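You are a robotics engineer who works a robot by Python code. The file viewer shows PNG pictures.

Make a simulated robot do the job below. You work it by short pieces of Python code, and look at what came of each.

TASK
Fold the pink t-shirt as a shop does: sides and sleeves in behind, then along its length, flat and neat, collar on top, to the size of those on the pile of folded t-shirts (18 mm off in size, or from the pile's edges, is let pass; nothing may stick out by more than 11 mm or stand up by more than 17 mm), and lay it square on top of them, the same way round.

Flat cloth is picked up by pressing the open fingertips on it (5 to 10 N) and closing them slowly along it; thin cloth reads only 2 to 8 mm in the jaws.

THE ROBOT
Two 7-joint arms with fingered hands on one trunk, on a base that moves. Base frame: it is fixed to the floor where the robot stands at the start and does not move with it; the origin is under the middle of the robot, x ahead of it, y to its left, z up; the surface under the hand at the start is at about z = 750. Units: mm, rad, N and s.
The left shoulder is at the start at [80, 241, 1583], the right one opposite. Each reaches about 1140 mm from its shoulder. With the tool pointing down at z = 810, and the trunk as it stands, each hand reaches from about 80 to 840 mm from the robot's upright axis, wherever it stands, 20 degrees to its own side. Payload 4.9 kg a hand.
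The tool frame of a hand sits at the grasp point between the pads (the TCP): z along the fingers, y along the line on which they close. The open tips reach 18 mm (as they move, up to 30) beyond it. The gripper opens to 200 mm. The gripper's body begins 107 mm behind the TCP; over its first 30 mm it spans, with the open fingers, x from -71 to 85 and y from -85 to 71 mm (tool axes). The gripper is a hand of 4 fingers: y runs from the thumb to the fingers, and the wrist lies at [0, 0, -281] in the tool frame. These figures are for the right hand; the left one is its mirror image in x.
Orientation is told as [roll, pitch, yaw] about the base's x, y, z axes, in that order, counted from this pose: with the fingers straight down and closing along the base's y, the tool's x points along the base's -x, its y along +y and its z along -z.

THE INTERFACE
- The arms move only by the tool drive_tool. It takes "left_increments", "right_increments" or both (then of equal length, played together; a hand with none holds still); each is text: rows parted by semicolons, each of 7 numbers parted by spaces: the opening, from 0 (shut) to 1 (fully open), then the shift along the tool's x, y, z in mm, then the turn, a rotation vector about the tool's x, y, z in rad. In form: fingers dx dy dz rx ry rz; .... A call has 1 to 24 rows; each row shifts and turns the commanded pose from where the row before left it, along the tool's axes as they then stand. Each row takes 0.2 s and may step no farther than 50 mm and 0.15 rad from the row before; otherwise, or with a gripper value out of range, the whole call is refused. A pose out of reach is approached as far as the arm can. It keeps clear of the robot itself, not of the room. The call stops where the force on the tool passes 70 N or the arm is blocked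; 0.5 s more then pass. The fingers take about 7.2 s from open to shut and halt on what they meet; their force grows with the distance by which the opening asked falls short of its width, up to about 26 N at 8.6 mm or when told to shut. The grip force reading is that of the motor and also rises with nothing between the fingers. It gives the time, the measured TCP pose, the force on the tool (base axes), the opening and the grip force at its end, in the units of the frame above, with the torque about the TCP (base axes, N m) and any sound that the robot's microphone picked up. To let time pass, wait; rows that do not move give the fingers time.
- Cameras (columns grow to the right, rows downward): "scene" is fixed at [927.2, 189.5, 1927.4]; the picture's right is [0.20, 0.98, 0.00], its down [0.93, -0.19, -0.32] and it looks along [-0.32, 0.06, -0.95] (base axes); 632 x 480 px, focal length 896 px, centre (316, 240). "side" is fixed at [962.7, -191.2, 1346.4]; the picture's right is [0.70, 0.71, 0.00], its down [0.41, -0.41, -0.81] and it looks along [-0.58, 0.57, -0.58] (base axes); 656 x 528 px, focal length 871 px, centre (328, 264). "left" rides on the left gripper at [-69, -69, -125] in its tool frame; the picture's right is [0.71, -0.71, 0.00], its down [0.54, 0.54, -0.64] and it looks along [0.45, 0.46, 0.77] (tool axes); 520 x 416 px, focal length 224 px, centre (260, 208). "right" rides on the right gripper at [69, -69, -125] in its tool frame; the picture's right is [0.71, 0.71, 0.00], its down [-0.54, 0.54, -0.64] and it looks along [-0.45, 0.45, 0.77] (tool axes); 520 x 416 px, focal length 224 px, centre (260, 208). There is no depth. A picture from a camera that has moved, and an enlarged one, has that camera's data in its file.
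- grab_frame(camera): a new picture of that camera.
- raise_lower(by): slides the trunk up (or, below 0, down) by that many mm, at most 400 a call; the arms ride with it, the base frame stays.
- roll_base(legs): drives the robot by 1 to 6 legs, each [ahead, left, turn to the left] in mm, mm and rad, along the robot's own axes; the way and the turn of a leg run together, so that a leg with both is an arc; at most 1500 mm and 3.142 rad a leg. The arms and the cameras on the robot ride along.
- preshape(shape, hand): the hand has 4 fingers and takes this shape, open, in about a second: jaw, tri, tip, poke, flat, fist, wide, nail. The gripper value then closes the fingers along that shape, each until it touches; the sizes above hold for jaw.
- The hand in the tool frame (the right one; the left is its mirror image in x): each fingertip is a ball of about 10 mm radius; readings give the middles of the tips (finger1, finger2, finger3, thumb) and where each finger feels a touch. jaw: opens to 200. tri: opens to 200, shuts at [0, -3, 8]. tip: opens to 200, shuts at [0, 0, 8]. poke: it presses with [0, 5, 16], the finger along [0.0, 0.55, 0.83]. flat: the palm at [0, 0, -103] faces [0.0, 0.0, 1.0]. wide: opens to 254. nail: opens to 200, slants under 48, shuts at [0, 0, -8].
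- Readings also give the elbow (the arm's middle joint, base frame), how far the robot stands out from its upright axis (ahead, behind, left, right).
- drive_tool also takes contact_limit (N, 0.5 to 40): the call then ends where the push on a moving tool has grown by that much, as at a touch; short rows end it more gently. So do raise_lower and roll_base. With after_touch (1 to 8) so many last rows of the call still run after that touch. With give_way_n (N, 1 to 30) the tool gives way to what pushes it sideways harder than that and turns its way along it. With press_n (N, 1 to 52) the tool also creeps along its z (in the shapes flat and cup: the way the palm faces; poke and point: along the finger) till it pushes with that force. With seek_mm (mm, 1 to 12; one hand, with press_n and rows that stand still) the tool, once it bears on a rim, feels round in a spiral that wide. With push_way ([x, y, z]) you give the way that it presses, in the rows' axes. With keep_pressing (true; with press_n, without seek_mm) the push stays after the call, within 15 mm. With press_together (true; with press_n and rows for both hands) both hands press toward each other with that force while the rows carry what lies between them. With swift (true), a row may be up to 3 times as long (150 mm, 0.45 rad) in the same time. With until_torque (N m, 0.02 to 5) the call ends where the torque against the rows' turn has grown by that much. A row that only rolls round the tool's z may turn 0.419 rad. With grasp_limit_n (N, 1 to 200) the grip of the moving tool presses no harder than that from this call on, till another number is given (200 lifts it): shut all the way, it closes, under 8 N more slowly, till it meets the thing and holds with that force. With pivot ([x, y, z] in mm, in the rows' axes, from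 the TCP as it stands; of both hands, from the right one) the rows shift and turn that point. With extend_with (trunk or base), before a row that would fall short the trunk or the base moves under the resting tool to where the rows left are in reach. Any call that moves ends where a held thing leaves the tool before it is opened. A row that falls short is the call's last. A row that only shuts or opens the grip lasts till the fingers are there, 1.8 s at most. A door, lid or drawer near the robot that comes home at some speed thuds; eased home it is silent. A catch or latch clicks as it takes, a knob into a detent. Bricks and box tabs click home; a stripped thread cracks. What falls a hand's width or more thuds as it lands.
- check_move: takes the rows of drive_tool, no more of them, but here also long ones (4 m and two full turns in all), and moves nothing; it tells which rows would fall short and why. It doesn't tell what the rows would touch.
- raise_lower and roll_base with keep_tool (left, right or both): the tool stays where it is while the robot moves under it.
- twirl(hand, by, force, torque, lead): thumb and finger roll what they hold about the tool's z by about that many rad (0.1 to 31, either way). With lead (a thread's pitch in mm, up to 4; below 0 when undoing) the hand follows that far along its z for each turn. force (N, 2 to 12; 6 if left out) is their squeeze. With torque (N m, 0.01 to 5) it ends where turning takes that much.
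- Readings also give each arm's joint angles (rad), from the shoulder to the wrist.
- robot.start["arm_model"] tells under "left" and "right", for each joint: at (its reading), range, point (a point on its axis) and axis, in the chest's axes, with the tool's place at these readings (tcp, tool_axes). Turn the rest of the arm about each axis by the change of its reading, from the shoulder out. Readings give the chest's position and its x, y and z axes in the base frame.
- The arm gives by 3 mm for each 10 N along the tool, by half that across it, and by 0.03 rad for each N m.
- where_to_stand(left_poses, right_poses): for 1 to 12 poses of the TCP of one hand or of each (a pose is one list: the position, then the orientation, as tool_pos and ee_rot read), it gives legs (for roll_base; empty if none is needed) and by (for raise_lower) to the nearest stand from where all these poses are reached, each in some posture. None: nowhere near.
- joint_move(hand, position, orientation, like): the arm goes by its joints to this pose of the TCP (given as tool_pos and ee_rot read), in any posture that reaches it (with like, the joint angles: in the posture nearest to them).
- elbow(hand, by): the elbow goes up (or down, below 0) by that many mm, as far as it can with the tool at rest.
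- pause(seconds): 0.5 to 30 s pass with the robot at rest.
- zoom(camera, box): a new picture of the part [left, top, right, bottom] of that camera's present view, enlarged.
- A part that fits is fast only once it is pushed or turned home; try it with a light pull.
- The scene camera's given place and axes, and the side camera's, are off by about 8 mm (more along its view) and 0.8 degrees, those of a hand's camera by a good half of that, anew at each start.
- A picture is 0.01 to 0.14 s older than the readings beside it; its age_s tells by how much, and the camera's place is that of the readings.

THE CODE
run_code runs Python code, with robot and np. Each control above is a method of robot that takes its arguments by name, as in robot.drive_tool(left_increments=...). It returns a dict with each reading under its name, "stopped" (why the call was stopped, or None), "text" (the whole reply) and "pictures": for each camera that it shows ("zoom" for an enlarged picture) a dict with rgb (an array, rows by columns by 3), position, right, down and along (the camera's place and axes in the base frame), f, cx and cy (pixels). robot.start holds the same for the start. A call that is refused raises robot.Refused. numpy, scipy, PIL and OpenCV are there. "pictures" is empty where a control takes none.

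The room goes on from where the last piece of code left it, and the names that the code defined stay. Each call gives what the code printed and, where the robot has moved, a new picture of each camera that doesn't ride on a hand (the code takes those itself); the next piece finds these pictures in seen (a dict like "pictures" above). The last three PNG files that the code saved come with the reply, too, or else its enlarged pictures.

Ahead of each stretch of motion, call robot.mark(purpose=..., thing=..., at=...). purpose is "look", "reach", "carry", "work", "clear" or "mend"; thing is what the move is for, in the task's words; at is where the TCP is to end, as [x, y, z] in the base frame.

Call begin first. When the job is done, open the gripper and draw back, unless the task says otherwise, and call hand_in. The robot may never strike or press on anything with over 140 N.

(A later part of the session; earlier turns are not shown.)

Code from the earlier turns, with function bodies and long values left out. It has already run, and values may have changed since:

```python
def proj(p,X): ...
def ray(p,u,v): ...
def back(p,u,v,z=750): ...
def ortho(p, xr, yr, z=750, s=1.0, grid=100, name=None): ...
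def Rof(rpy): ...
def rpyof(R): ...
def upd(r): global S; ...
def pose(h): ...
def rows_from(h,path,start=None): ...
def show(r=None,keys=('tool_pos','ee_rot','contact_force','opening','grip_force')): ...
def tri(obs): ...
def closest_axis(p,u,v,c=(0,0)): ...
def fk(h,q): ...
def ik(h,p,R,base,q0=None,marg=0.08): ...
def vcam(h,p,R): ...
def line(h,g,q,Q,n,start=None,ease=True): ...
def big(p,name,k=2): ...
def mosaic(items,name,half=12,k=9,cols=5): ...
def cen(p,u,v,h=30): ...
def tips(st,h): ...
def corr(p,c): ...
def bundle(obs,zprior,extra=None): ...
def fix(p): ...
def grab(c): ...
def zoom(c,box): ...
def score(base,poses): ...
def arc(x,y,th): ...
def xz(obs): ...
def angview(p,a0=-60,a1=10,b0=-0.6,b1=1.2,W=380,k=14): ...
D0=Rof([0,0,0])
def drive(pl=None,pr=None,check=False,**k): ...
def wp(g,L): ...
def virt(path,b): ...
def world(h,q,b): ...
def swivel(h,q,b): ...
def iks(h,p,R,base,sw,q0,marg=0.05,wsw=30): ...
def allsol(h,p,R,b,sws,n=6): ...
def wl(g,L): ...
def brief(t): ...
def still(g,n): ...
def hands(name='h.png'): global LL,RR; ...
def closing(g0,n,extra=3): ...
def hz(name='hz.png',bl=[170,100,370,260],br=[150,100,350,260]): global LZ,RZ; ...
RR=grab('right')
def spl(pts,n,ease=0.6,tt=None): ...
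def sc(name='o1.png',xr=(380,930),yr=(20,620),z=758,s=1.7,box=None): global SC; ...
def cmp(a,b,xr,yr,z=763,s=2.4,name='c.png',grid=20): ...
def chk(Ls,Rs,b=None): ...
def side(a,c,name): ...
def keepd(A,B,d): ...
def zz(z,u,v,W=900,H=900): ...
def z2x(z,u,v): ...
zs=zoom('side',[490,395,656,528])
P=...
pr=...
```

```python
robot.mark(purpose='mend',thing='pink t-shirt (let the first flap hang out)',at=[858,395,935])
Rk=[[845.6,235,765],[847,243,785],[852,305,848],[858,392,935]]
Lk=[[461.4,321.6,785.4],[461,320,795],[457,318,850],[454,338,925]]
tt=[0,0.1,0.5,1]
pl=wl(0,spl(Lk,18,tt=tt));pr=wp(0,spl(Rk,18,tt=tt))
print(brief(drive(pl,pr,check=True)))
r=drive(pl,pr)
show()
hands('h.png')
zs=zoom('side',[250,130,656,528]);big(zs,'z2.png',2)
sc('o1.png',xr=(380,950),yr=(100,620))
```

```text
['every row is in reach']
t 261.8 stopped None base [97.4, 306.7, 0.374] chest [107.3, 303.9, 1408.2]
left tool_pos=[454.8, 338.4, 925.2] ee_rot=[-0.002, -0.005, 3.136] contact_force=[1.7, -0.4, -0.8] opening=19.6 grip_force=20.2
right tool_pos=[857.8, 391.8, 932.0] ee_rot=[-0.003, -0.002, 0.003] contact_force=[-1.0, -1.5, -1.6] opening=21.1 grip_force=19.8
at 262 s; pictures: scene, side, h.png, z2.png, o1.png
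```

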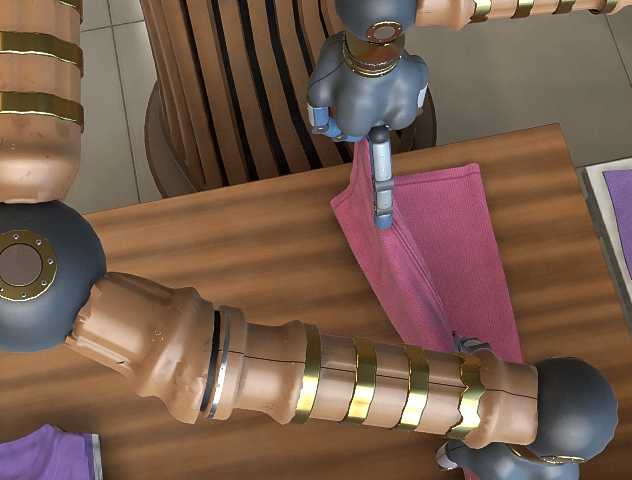

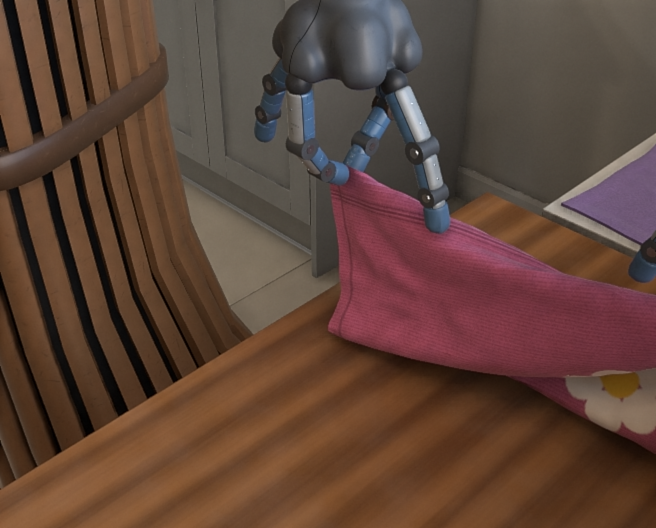

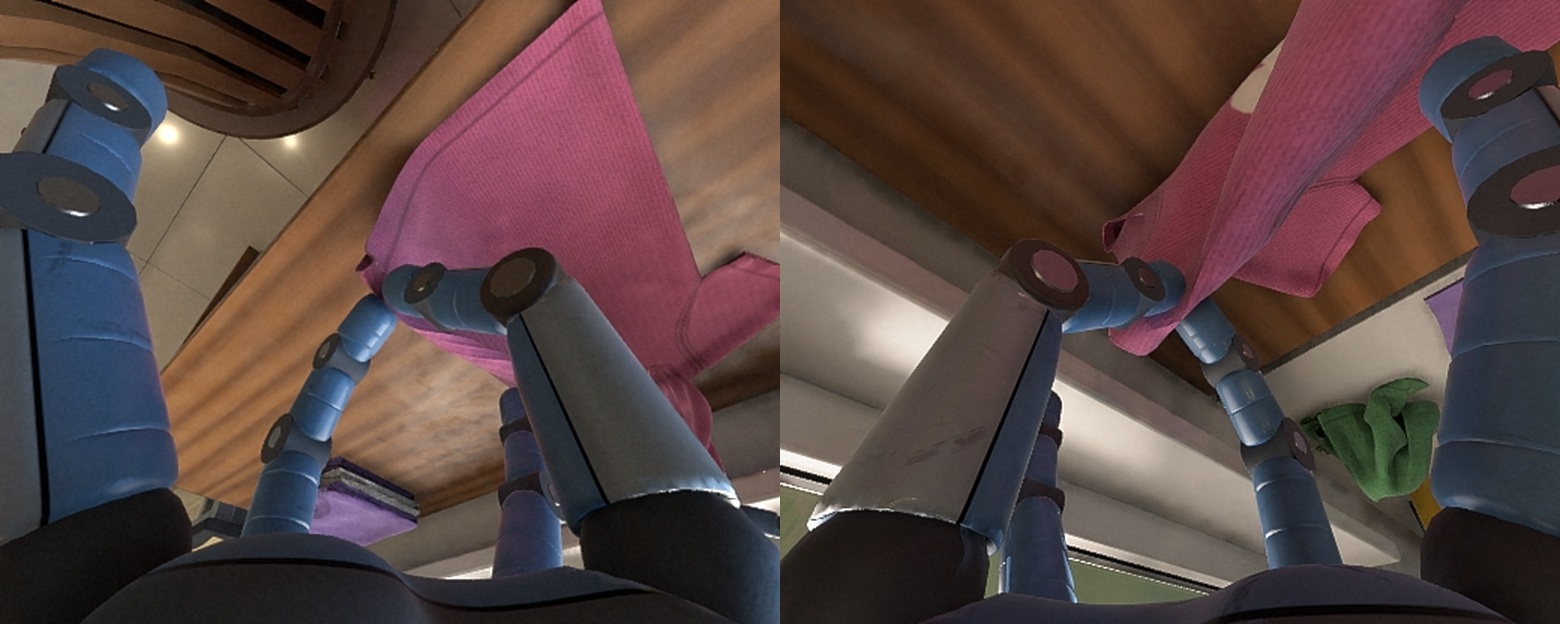

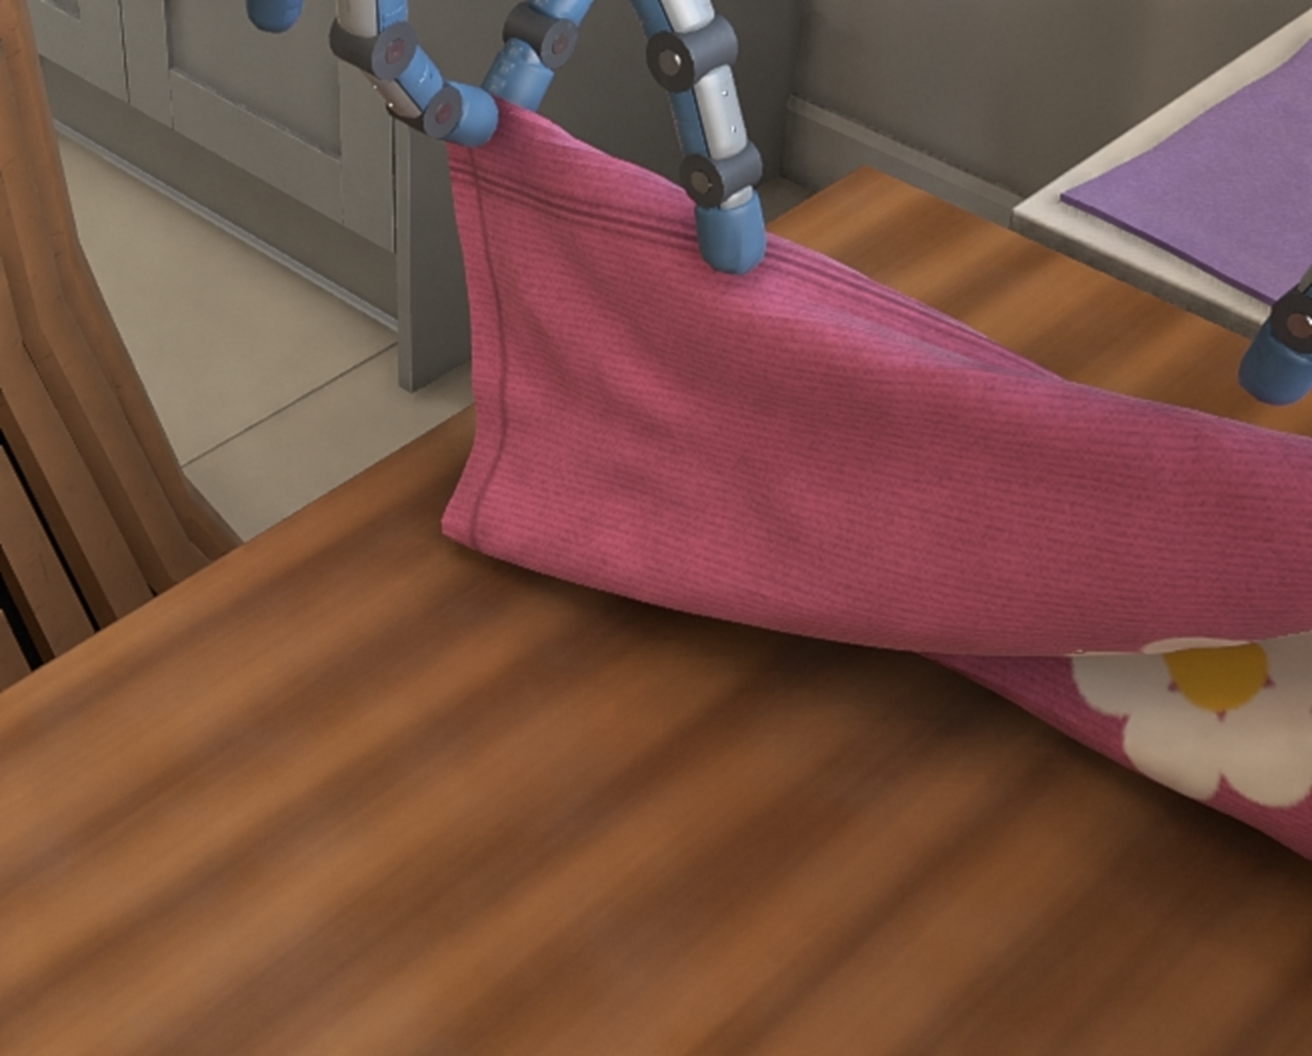

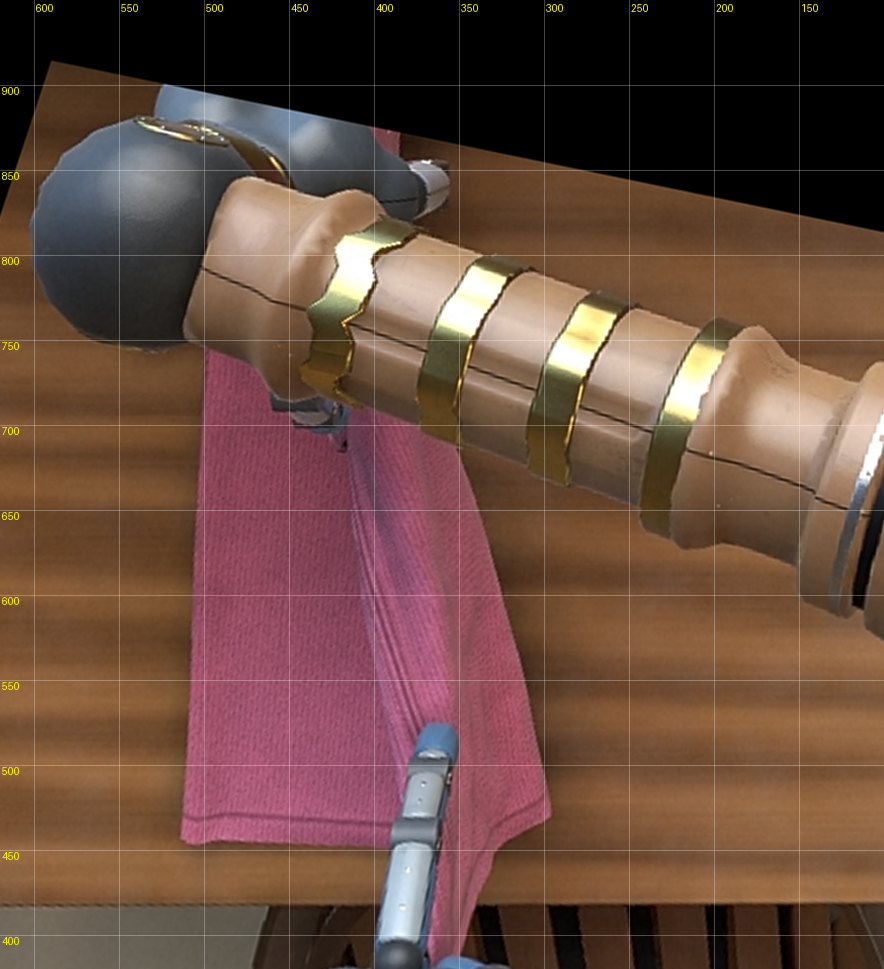

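```python
show()
z1=zoom('left',[400,150,520,330]);big(z1,'z1.png',2)
z2=zoom('left',[200,60,360,240]);big(z2,'z2.png',2)
z3=zoom('right',[190,0,440,260]);big(z3,'z3.png',2)
```

```text
t 261.8 stopped None base [97.4, 306.7, 0.374] chest [107.3, 303.9, 1408.2]
left tool_pos=[454.8, 338.4, 925.2] ee_rot=[-0.002, -0.005, 3.136] contact_force=[1.7, -0.4, -0.8] opening=19.6 grip_force=20.2
right tool_pos=[857.8, 391.8, 932.0] ee_rot=[-0.003, -0.002, 0.003] contact_force=[-1.0, -1.5, -1.6] opening=21.1 grip_force=19.8
at 262 s; pictures: z1.png, z2.png, z3.png
```

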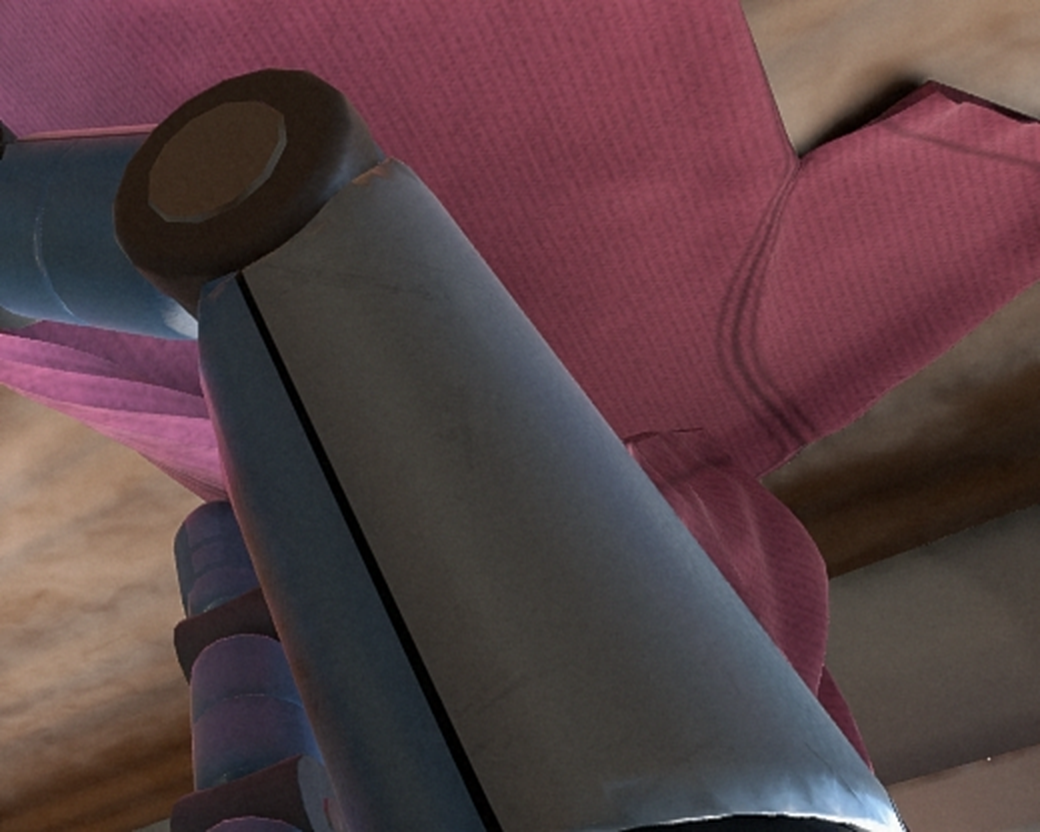

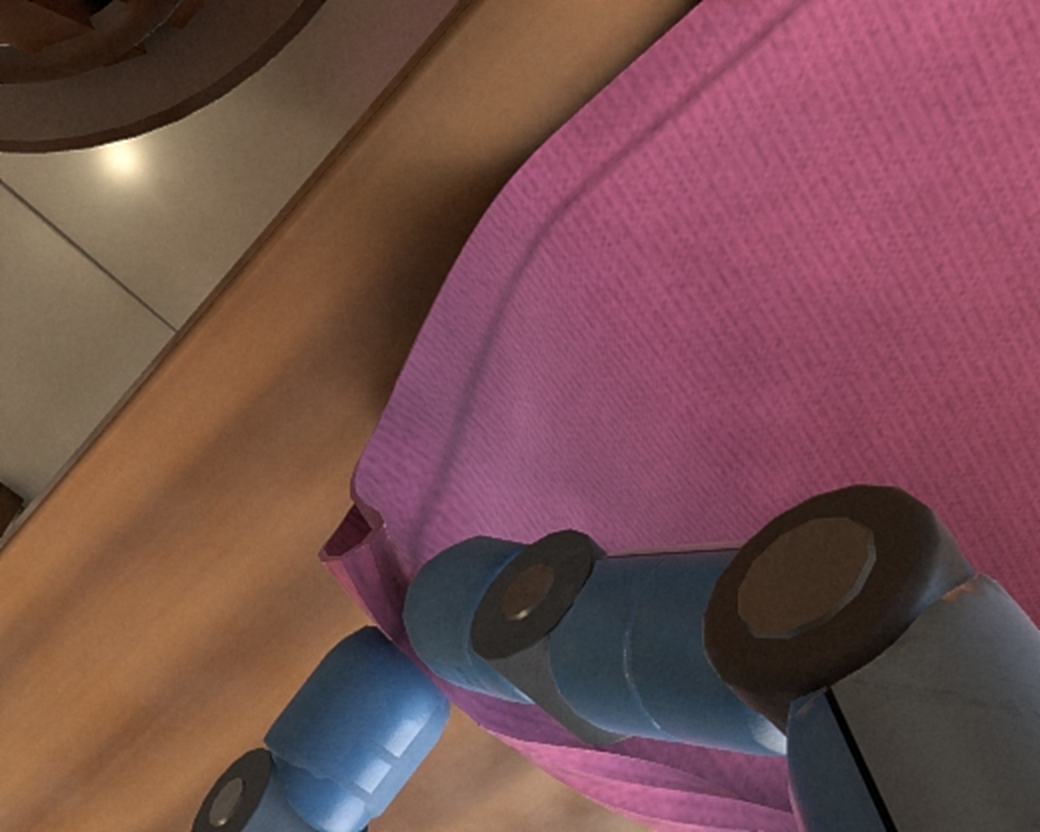

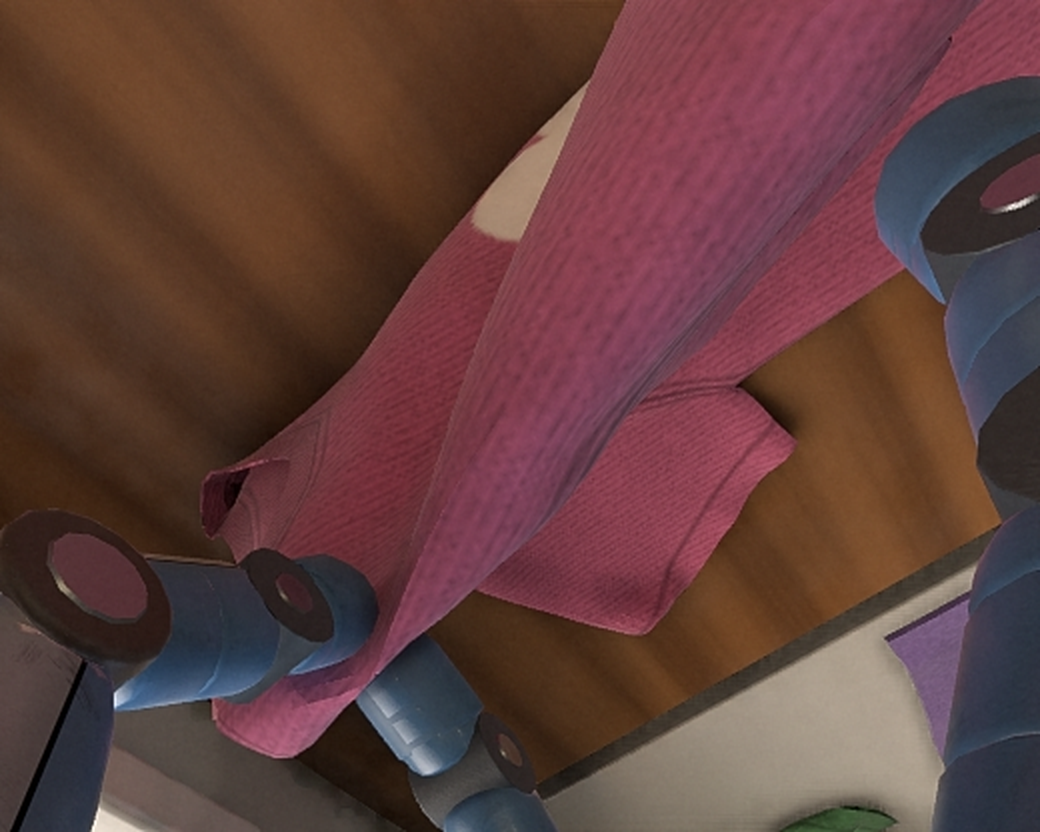

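```python
robot.mark(purpose='mend',thing='pink t-shirt (lay the first flap down again, sleeve trailing)',at=[866,232,783])
Rk=[[857.8,391.8,932],[859,352,897],[861,300,848]]
Lk=[[454.8,338.4,925.2],[456,300,934],[458,259,895]]
tt=[0,0.45,1]
pl=wl(0,spl(Lk,14,tt=tt));pr=wp(0,spl(Rk,14,tt=tt))
print(brief(drive(pl,pr,check=True)))
r=drive(pl,pr)
show()
hands('h.png')
zs=zoom('side',[250,130,656,528]);big(zs,'z2.png',2)
sc('o1.png',xr=(380,950),yr=(100,620))
```

```text
['every row is in reach']
t 265.4 stopped None base [97.4, 306.7, 0.374] chest [107.3, 302.7, 1409.3]
left tool_pos=[458.0, 258.8, 894.3] ee_rot=[-0.002, 0.002, -3.138] contact_force=[0.4, 0.4, -0.1] opening=19.6 grip_force=19.9
right tool_pos=[860.5, 300.0, 847.5] ee_rot=[-0.002, -0.002, -0.003] contact_force=[-0.6, -0.5, -0.9] opening=21.1 grip_force=20.1
at 266 s; pictures: scene, side, h.png, z2.png, o1.png
```

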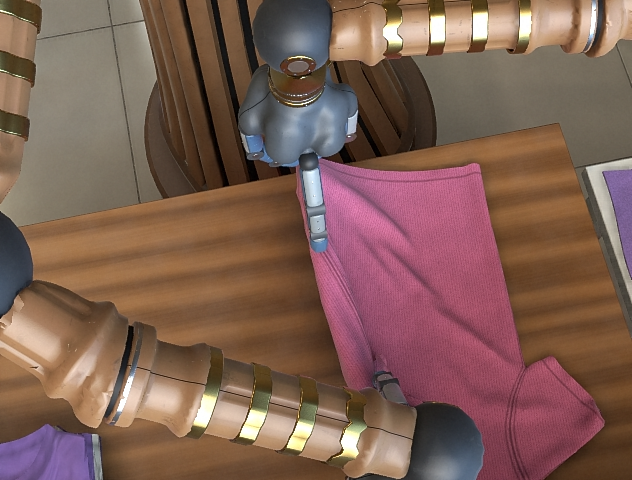

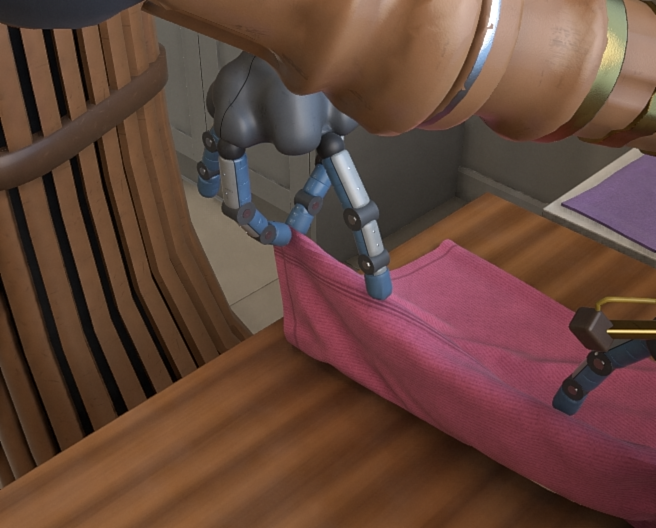

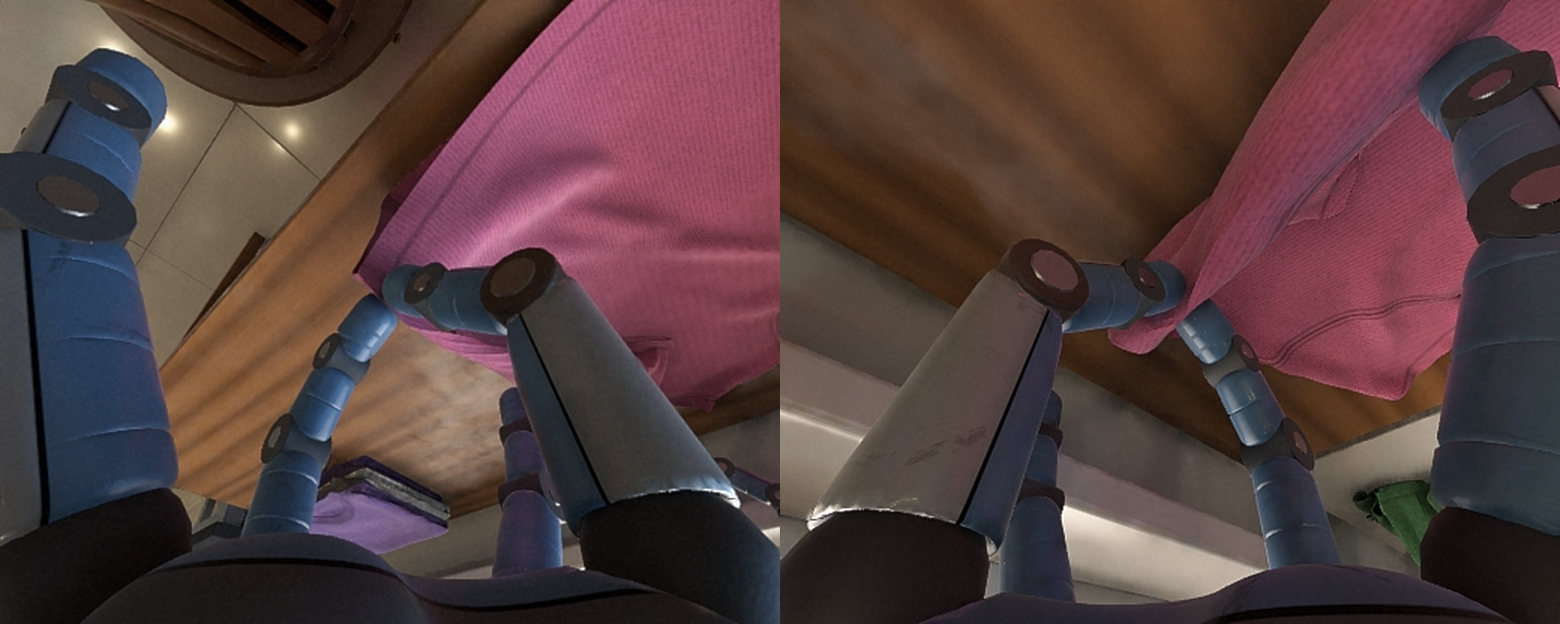

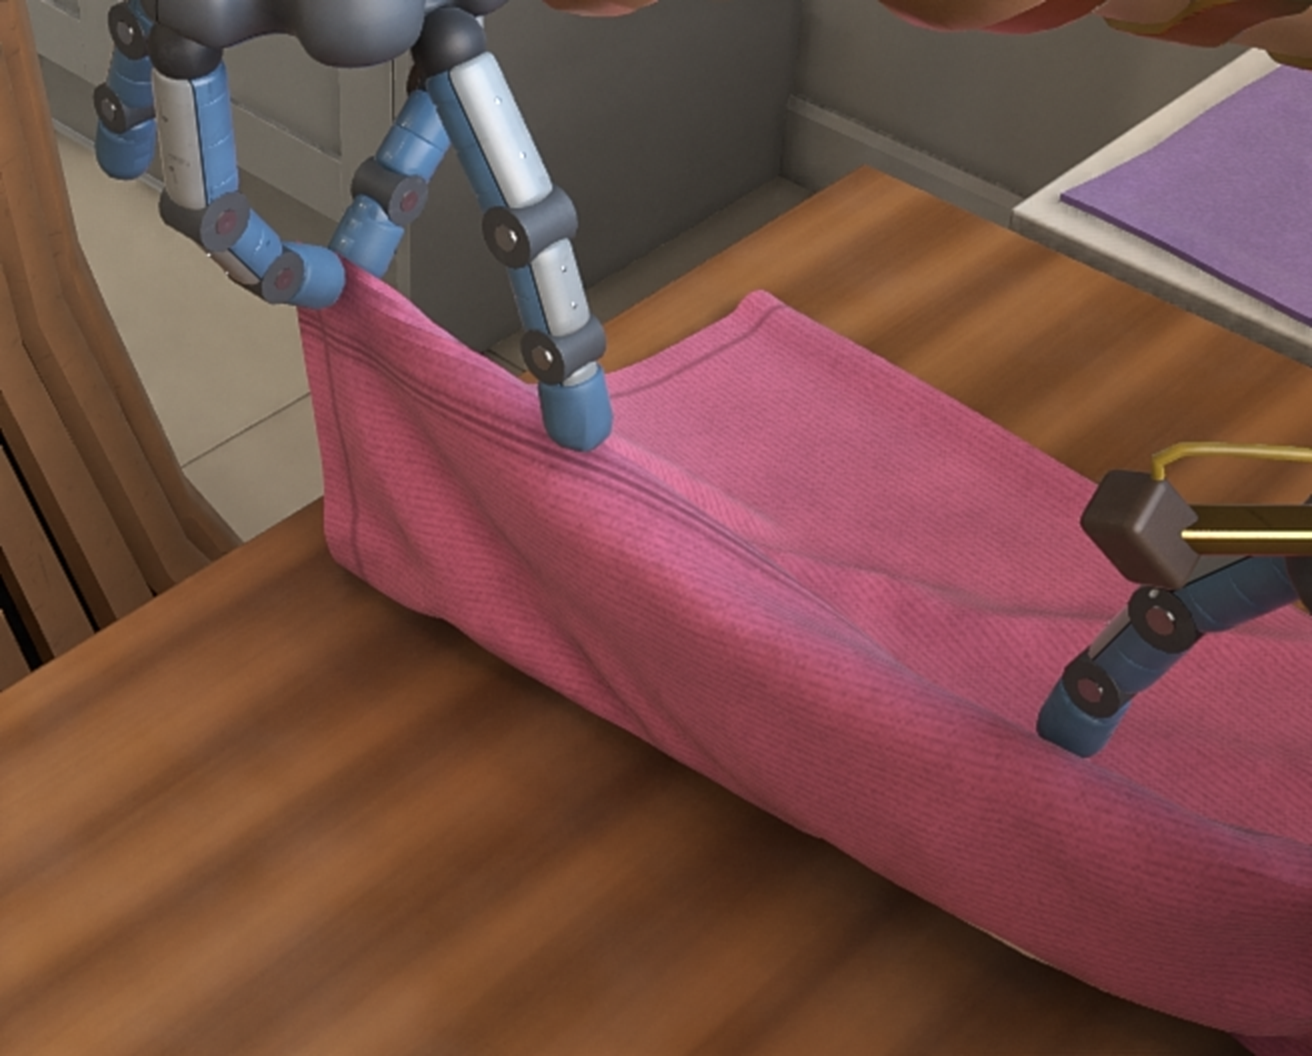

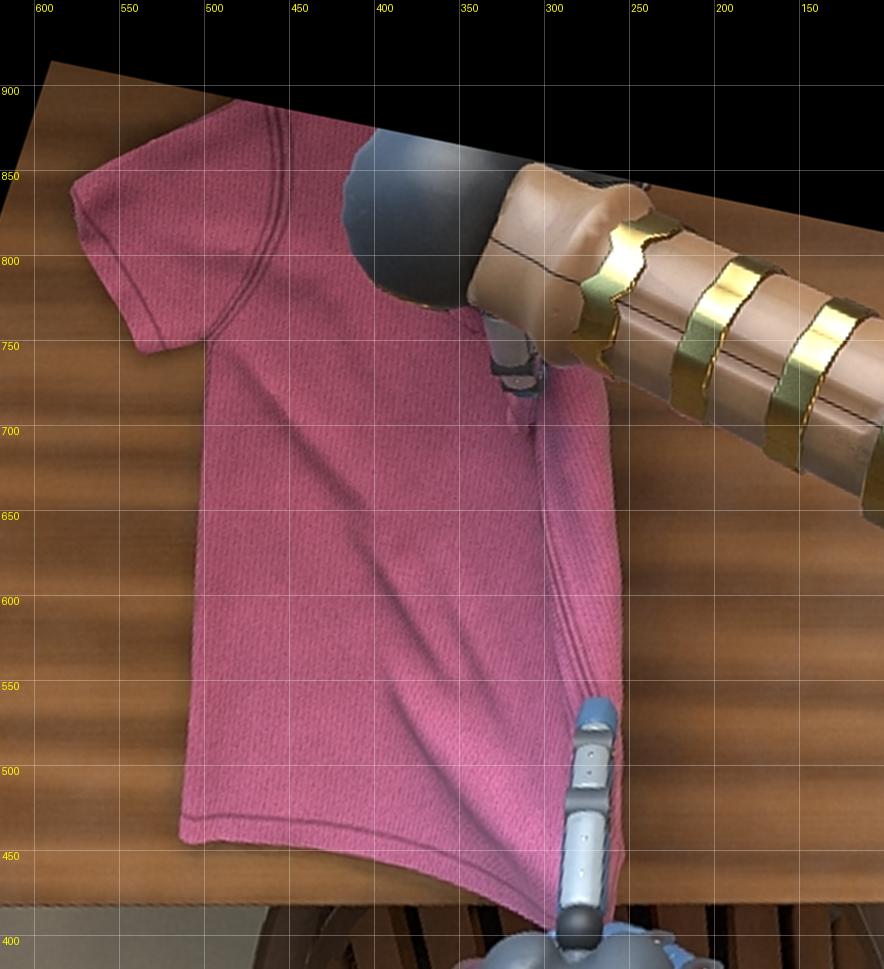

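```python
Rk=[[860.5,300,847.5],[863,262,811],[865.5,236,788],[866,232,785],[866,232,784]]
Lk=[[458,258.8,894.3],[459,248,881],[459.5,268,860],[460.5,305,826],[461.5,340,797]]
tt=[0,0.3,0.52,0.75,1]
pl=wl(0,spl(Lk,18,tt=tt));pr=wp(0,spl(Rk,18,tt=tt))
r=drive(pl,pr)
show()
hands('h.png')
zs=zoom('side',[260,240,656,528]);big(zs,'z2.png',2)
sc('o1.png',xr=(380,950),yr=(100,620))
```

```text
t 269.6 stopped None base [97.4, 306.7, 0.374] chest [107.0, 303.2, 1409.3]
left tool_pos=[462.3, 339.5, 797.2] ee_rot=[0.007, 0.0, 3.136] contact_force=[1.0, -2.5, -0.1] opening=19.6 grip_force=20.0
right tool_pos=[866.2, 232.0, 784.6] ee_rot=[-0.002, 0.0, -0.007] contact_force=[-2.1, 1.0, -0.7] opening=21.1 grip_force=20.0
at 270 s; pictures: scene, side, h.png, z2.png, o1.png
```

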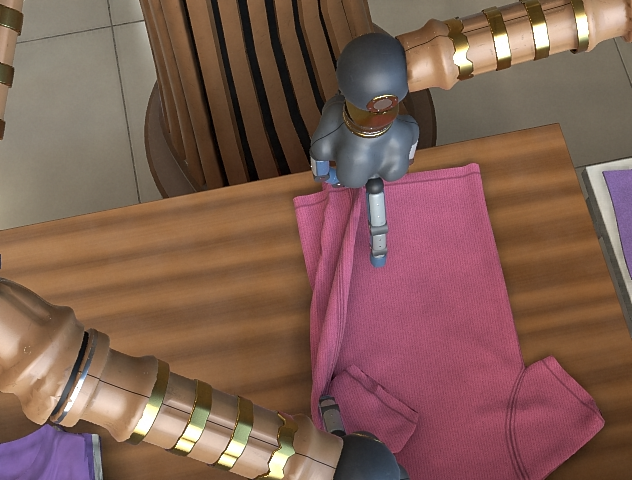

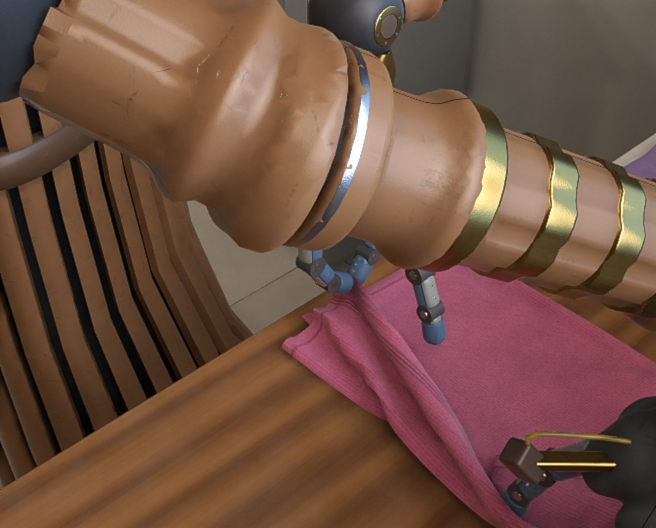

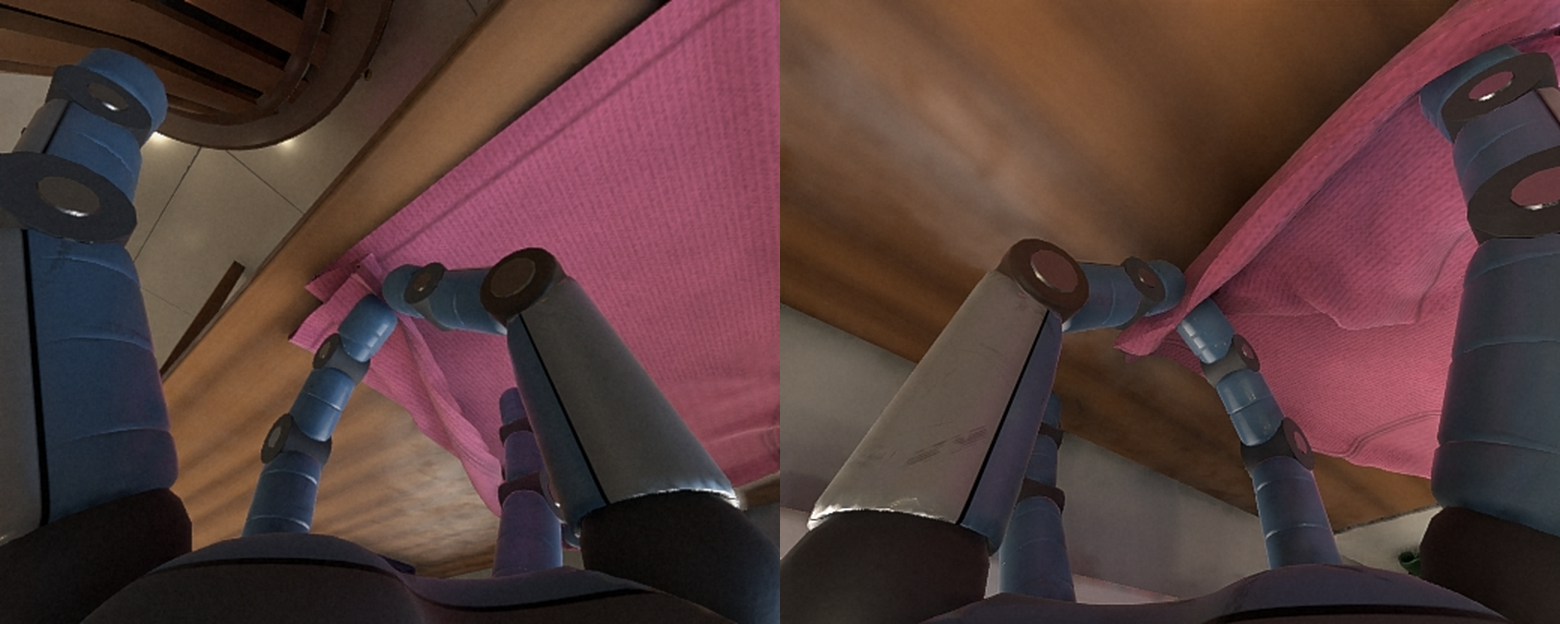

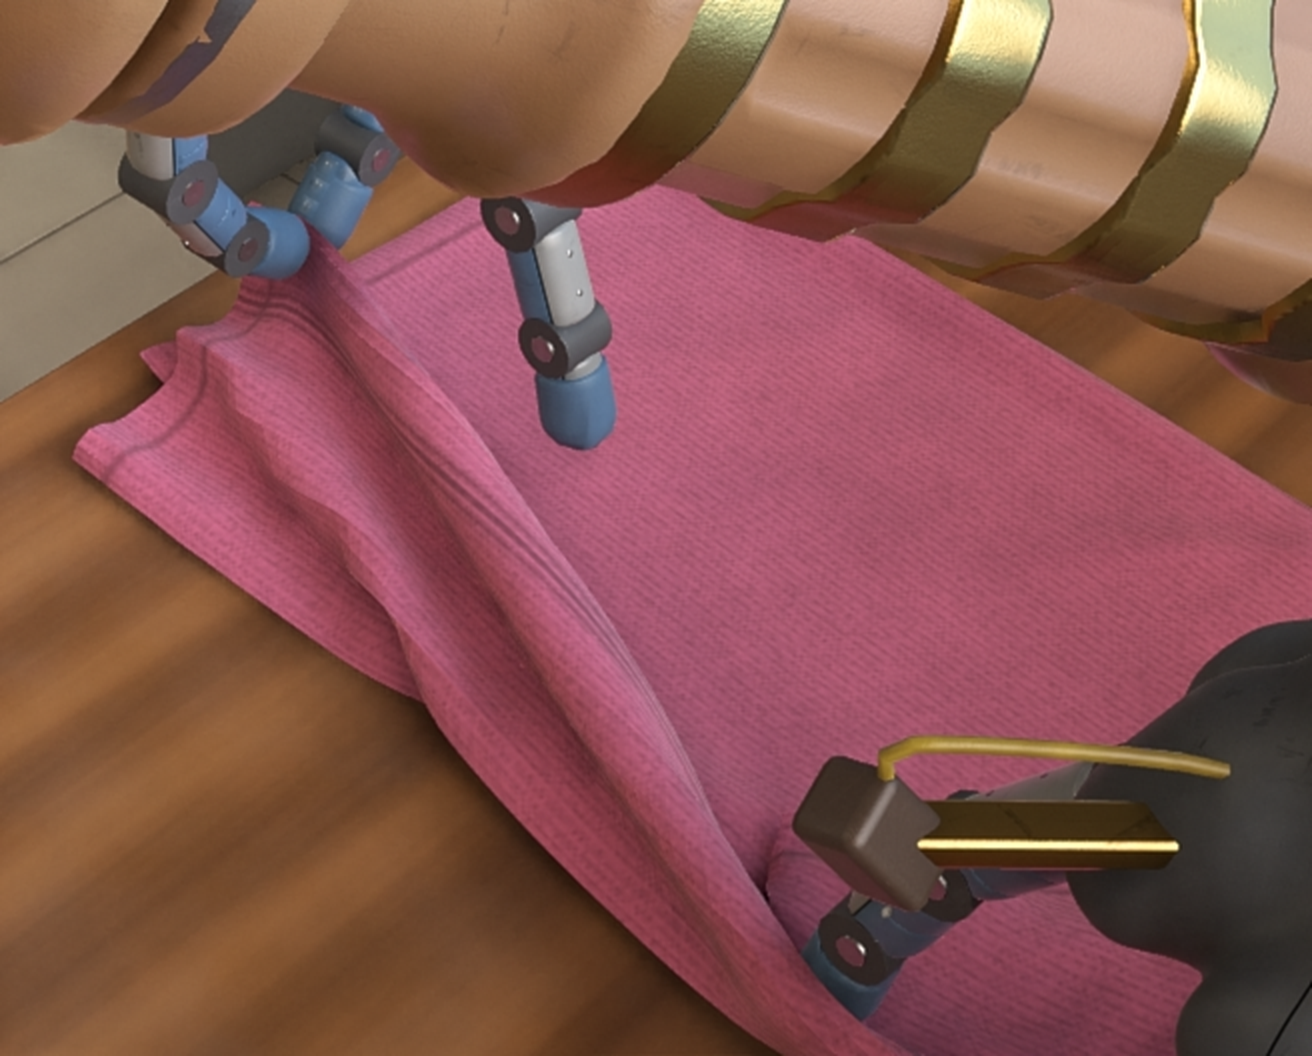

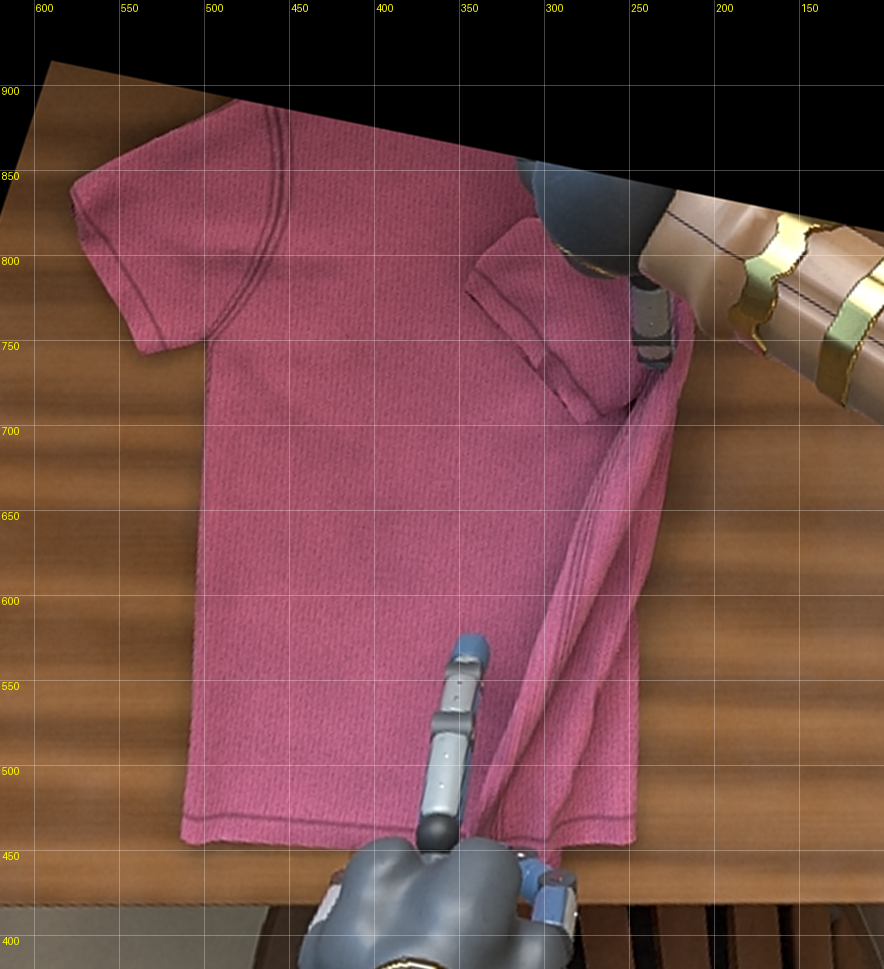

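```python
robot.mark(purpose='mend',thing='pink t-shirt (lift the sleeve and lay it farther in)',at=[857,392,940])
Rk=[[866.2,232,784.6],[862,300,852],[857,390,940]]
Lk=[[462.3,339.5,797.2],[462.5,338,812],[463,335,830]]
tt=[0,0.45,1]
r=drive(wl(0,spl(Lk,13,tt=tt)),wp(0,spl(Rk,13,tt=tt)))
show()
hands('h.png')
zs=zoom('side',[260,200,656,528]);big(zs,'z2.png',2)
z1=zoom('left',[380,170,520,330]);big(z1,'z1.png',2)
```

```text
t 272.6 stopped None base [97.4, 306.7, 0.374] chest [107.2, 304.1, 1409.6]
left tool_pos=[462.8, 335.0, 829.8] ee_rot=[-0.002, 0.002, -3.136] contact_force=[-0.2, 0.6, -1.2] opening=19.6 grip_force=19.7
right tool_pos=[855.4, 389.3, 940.4] ee_rot=[0.003, 0.0, 0.007] contact_force=[-1.8, -1.2, -3.1] opening=21.1 grip_force=20.1
at 274 s; pictures: scene, side, h.png, z2.png, z1.png
```

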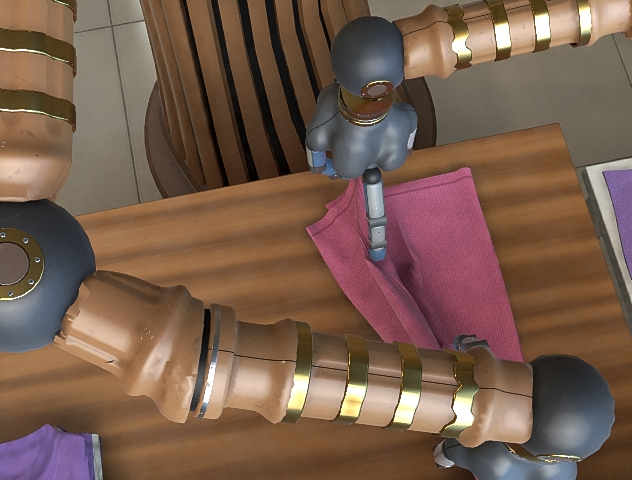

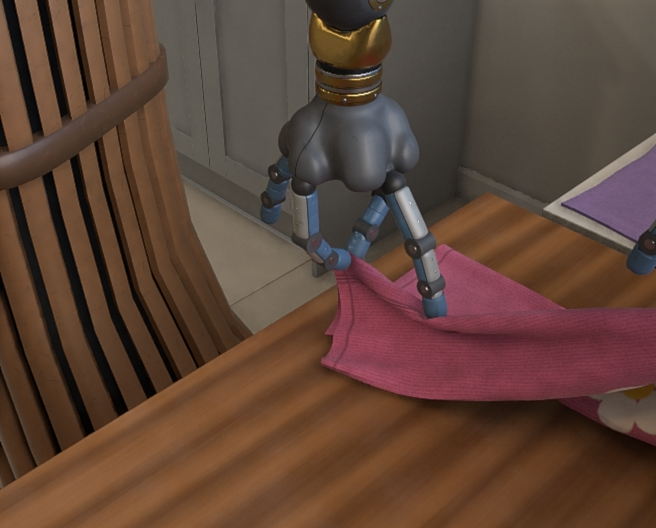

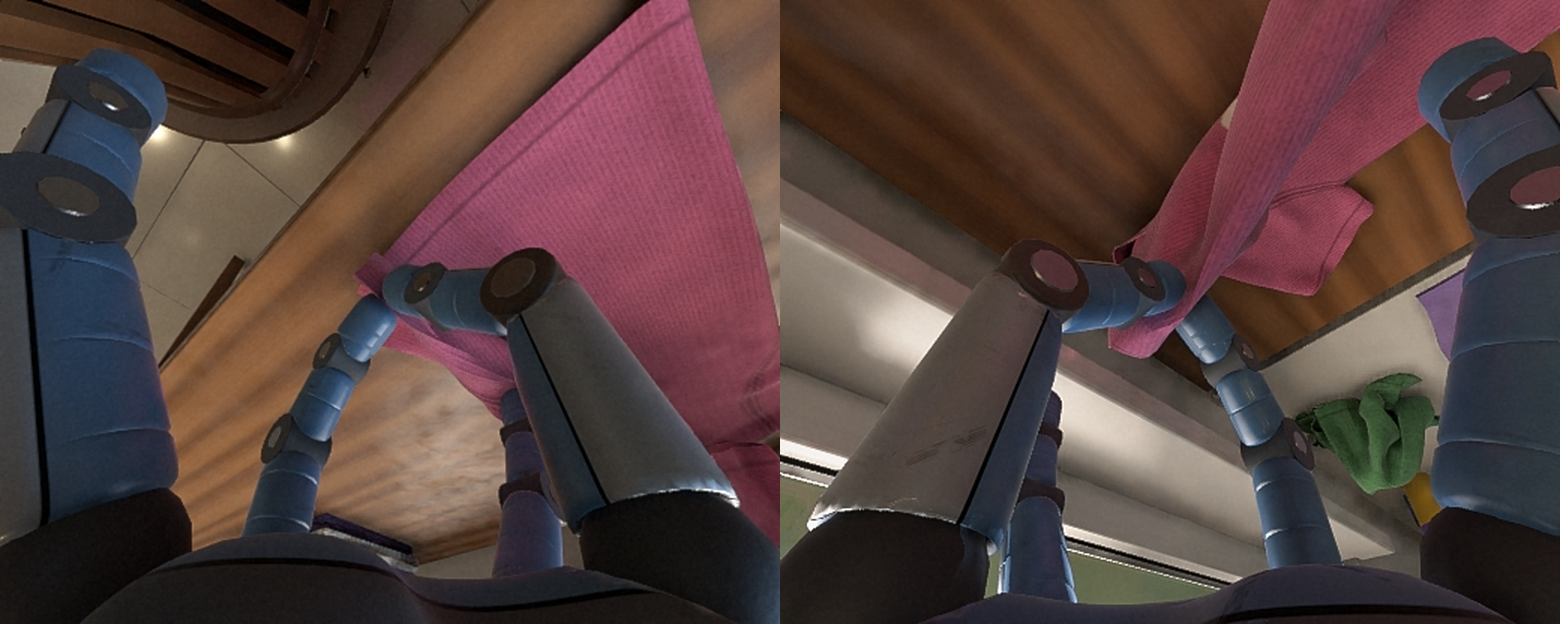

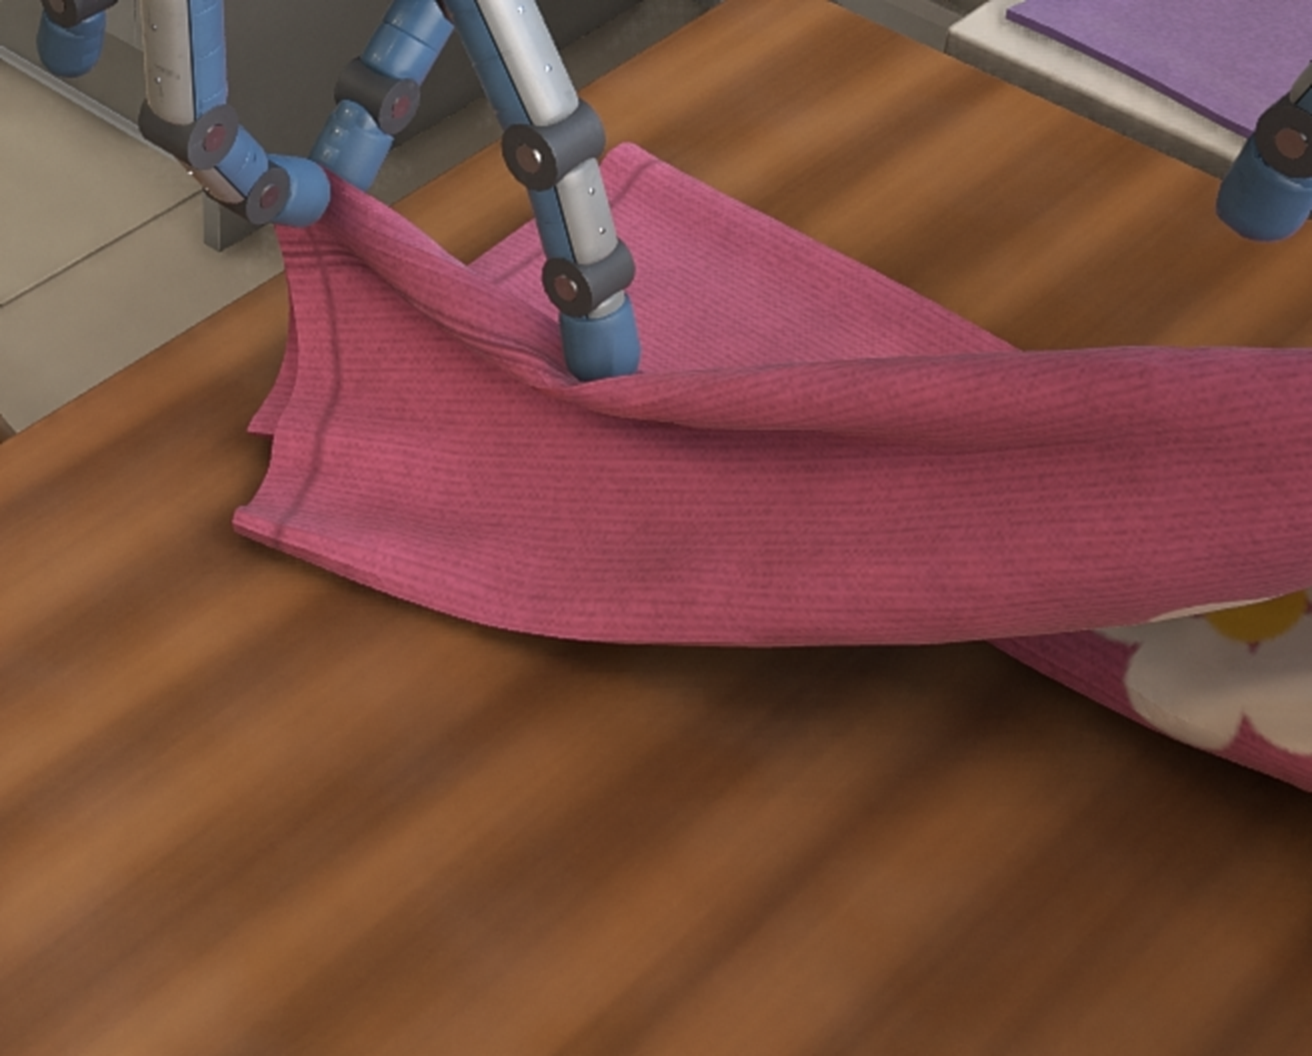

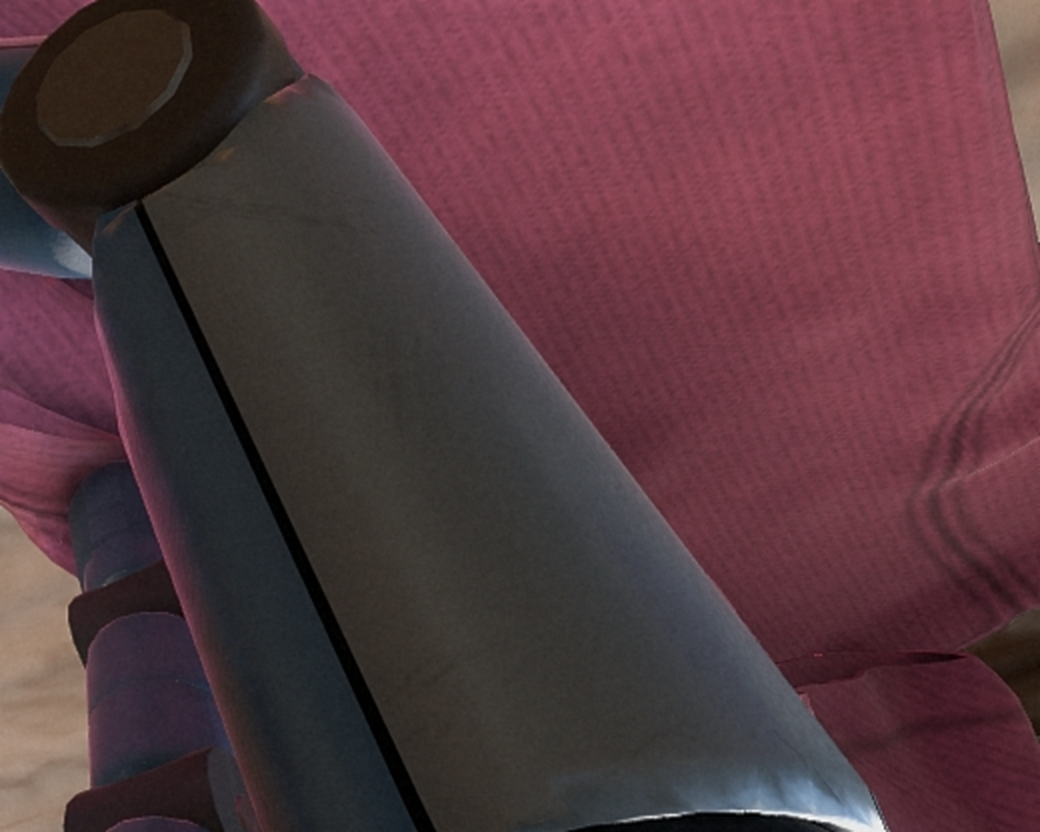

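```python
robot.mark(purpose='mend',thing='pink t-shirt (lay the first flap down, sleeve trailing)',at=[866,230,784])
Rk=[[855.4,389.3,940.4],[858,345,893],[861,297,846],[864,255,806],[866,231,786]]
Lk=[[462.8,335,829.8],[461,335,828],[459,338,822],[458,346,810],[457,354,798]]
tt=[0,0.28,0.58,0.84,1]
r=drive(wl(0,spl(Lk,18,tt=tt)),wp(0,spl(Rk,18,tt=tt)))
show()
hands('h.png')
zs=zoom('side',[260,240,656,528]);big(zs,'z2.png',2)
sc('o1.png',xr=(380,950),yr=(100,620))
```

```text
t 277.6 stopped None base [97.4, 306.7, 0.374] chest [106.9, 303.1, 1409.6]
left tool_pos=[457.6, 354.2, 798.2] ee_rot=[-0.002, 0.0, 3.138] contact_force=[1.3, -1.3, -0.2] opening=19.6 grip_force=19.8
right tool_pos=[866.1, 231.6, 785.4] ee_rot=[-0.002, -0.002, -0.002] contact_force=[-2.9, 0.7, -2.0] opening=21.1 grip_force=19.8
at 278 s; pictures: scene, side, h.png, z2.png, o1.png
```

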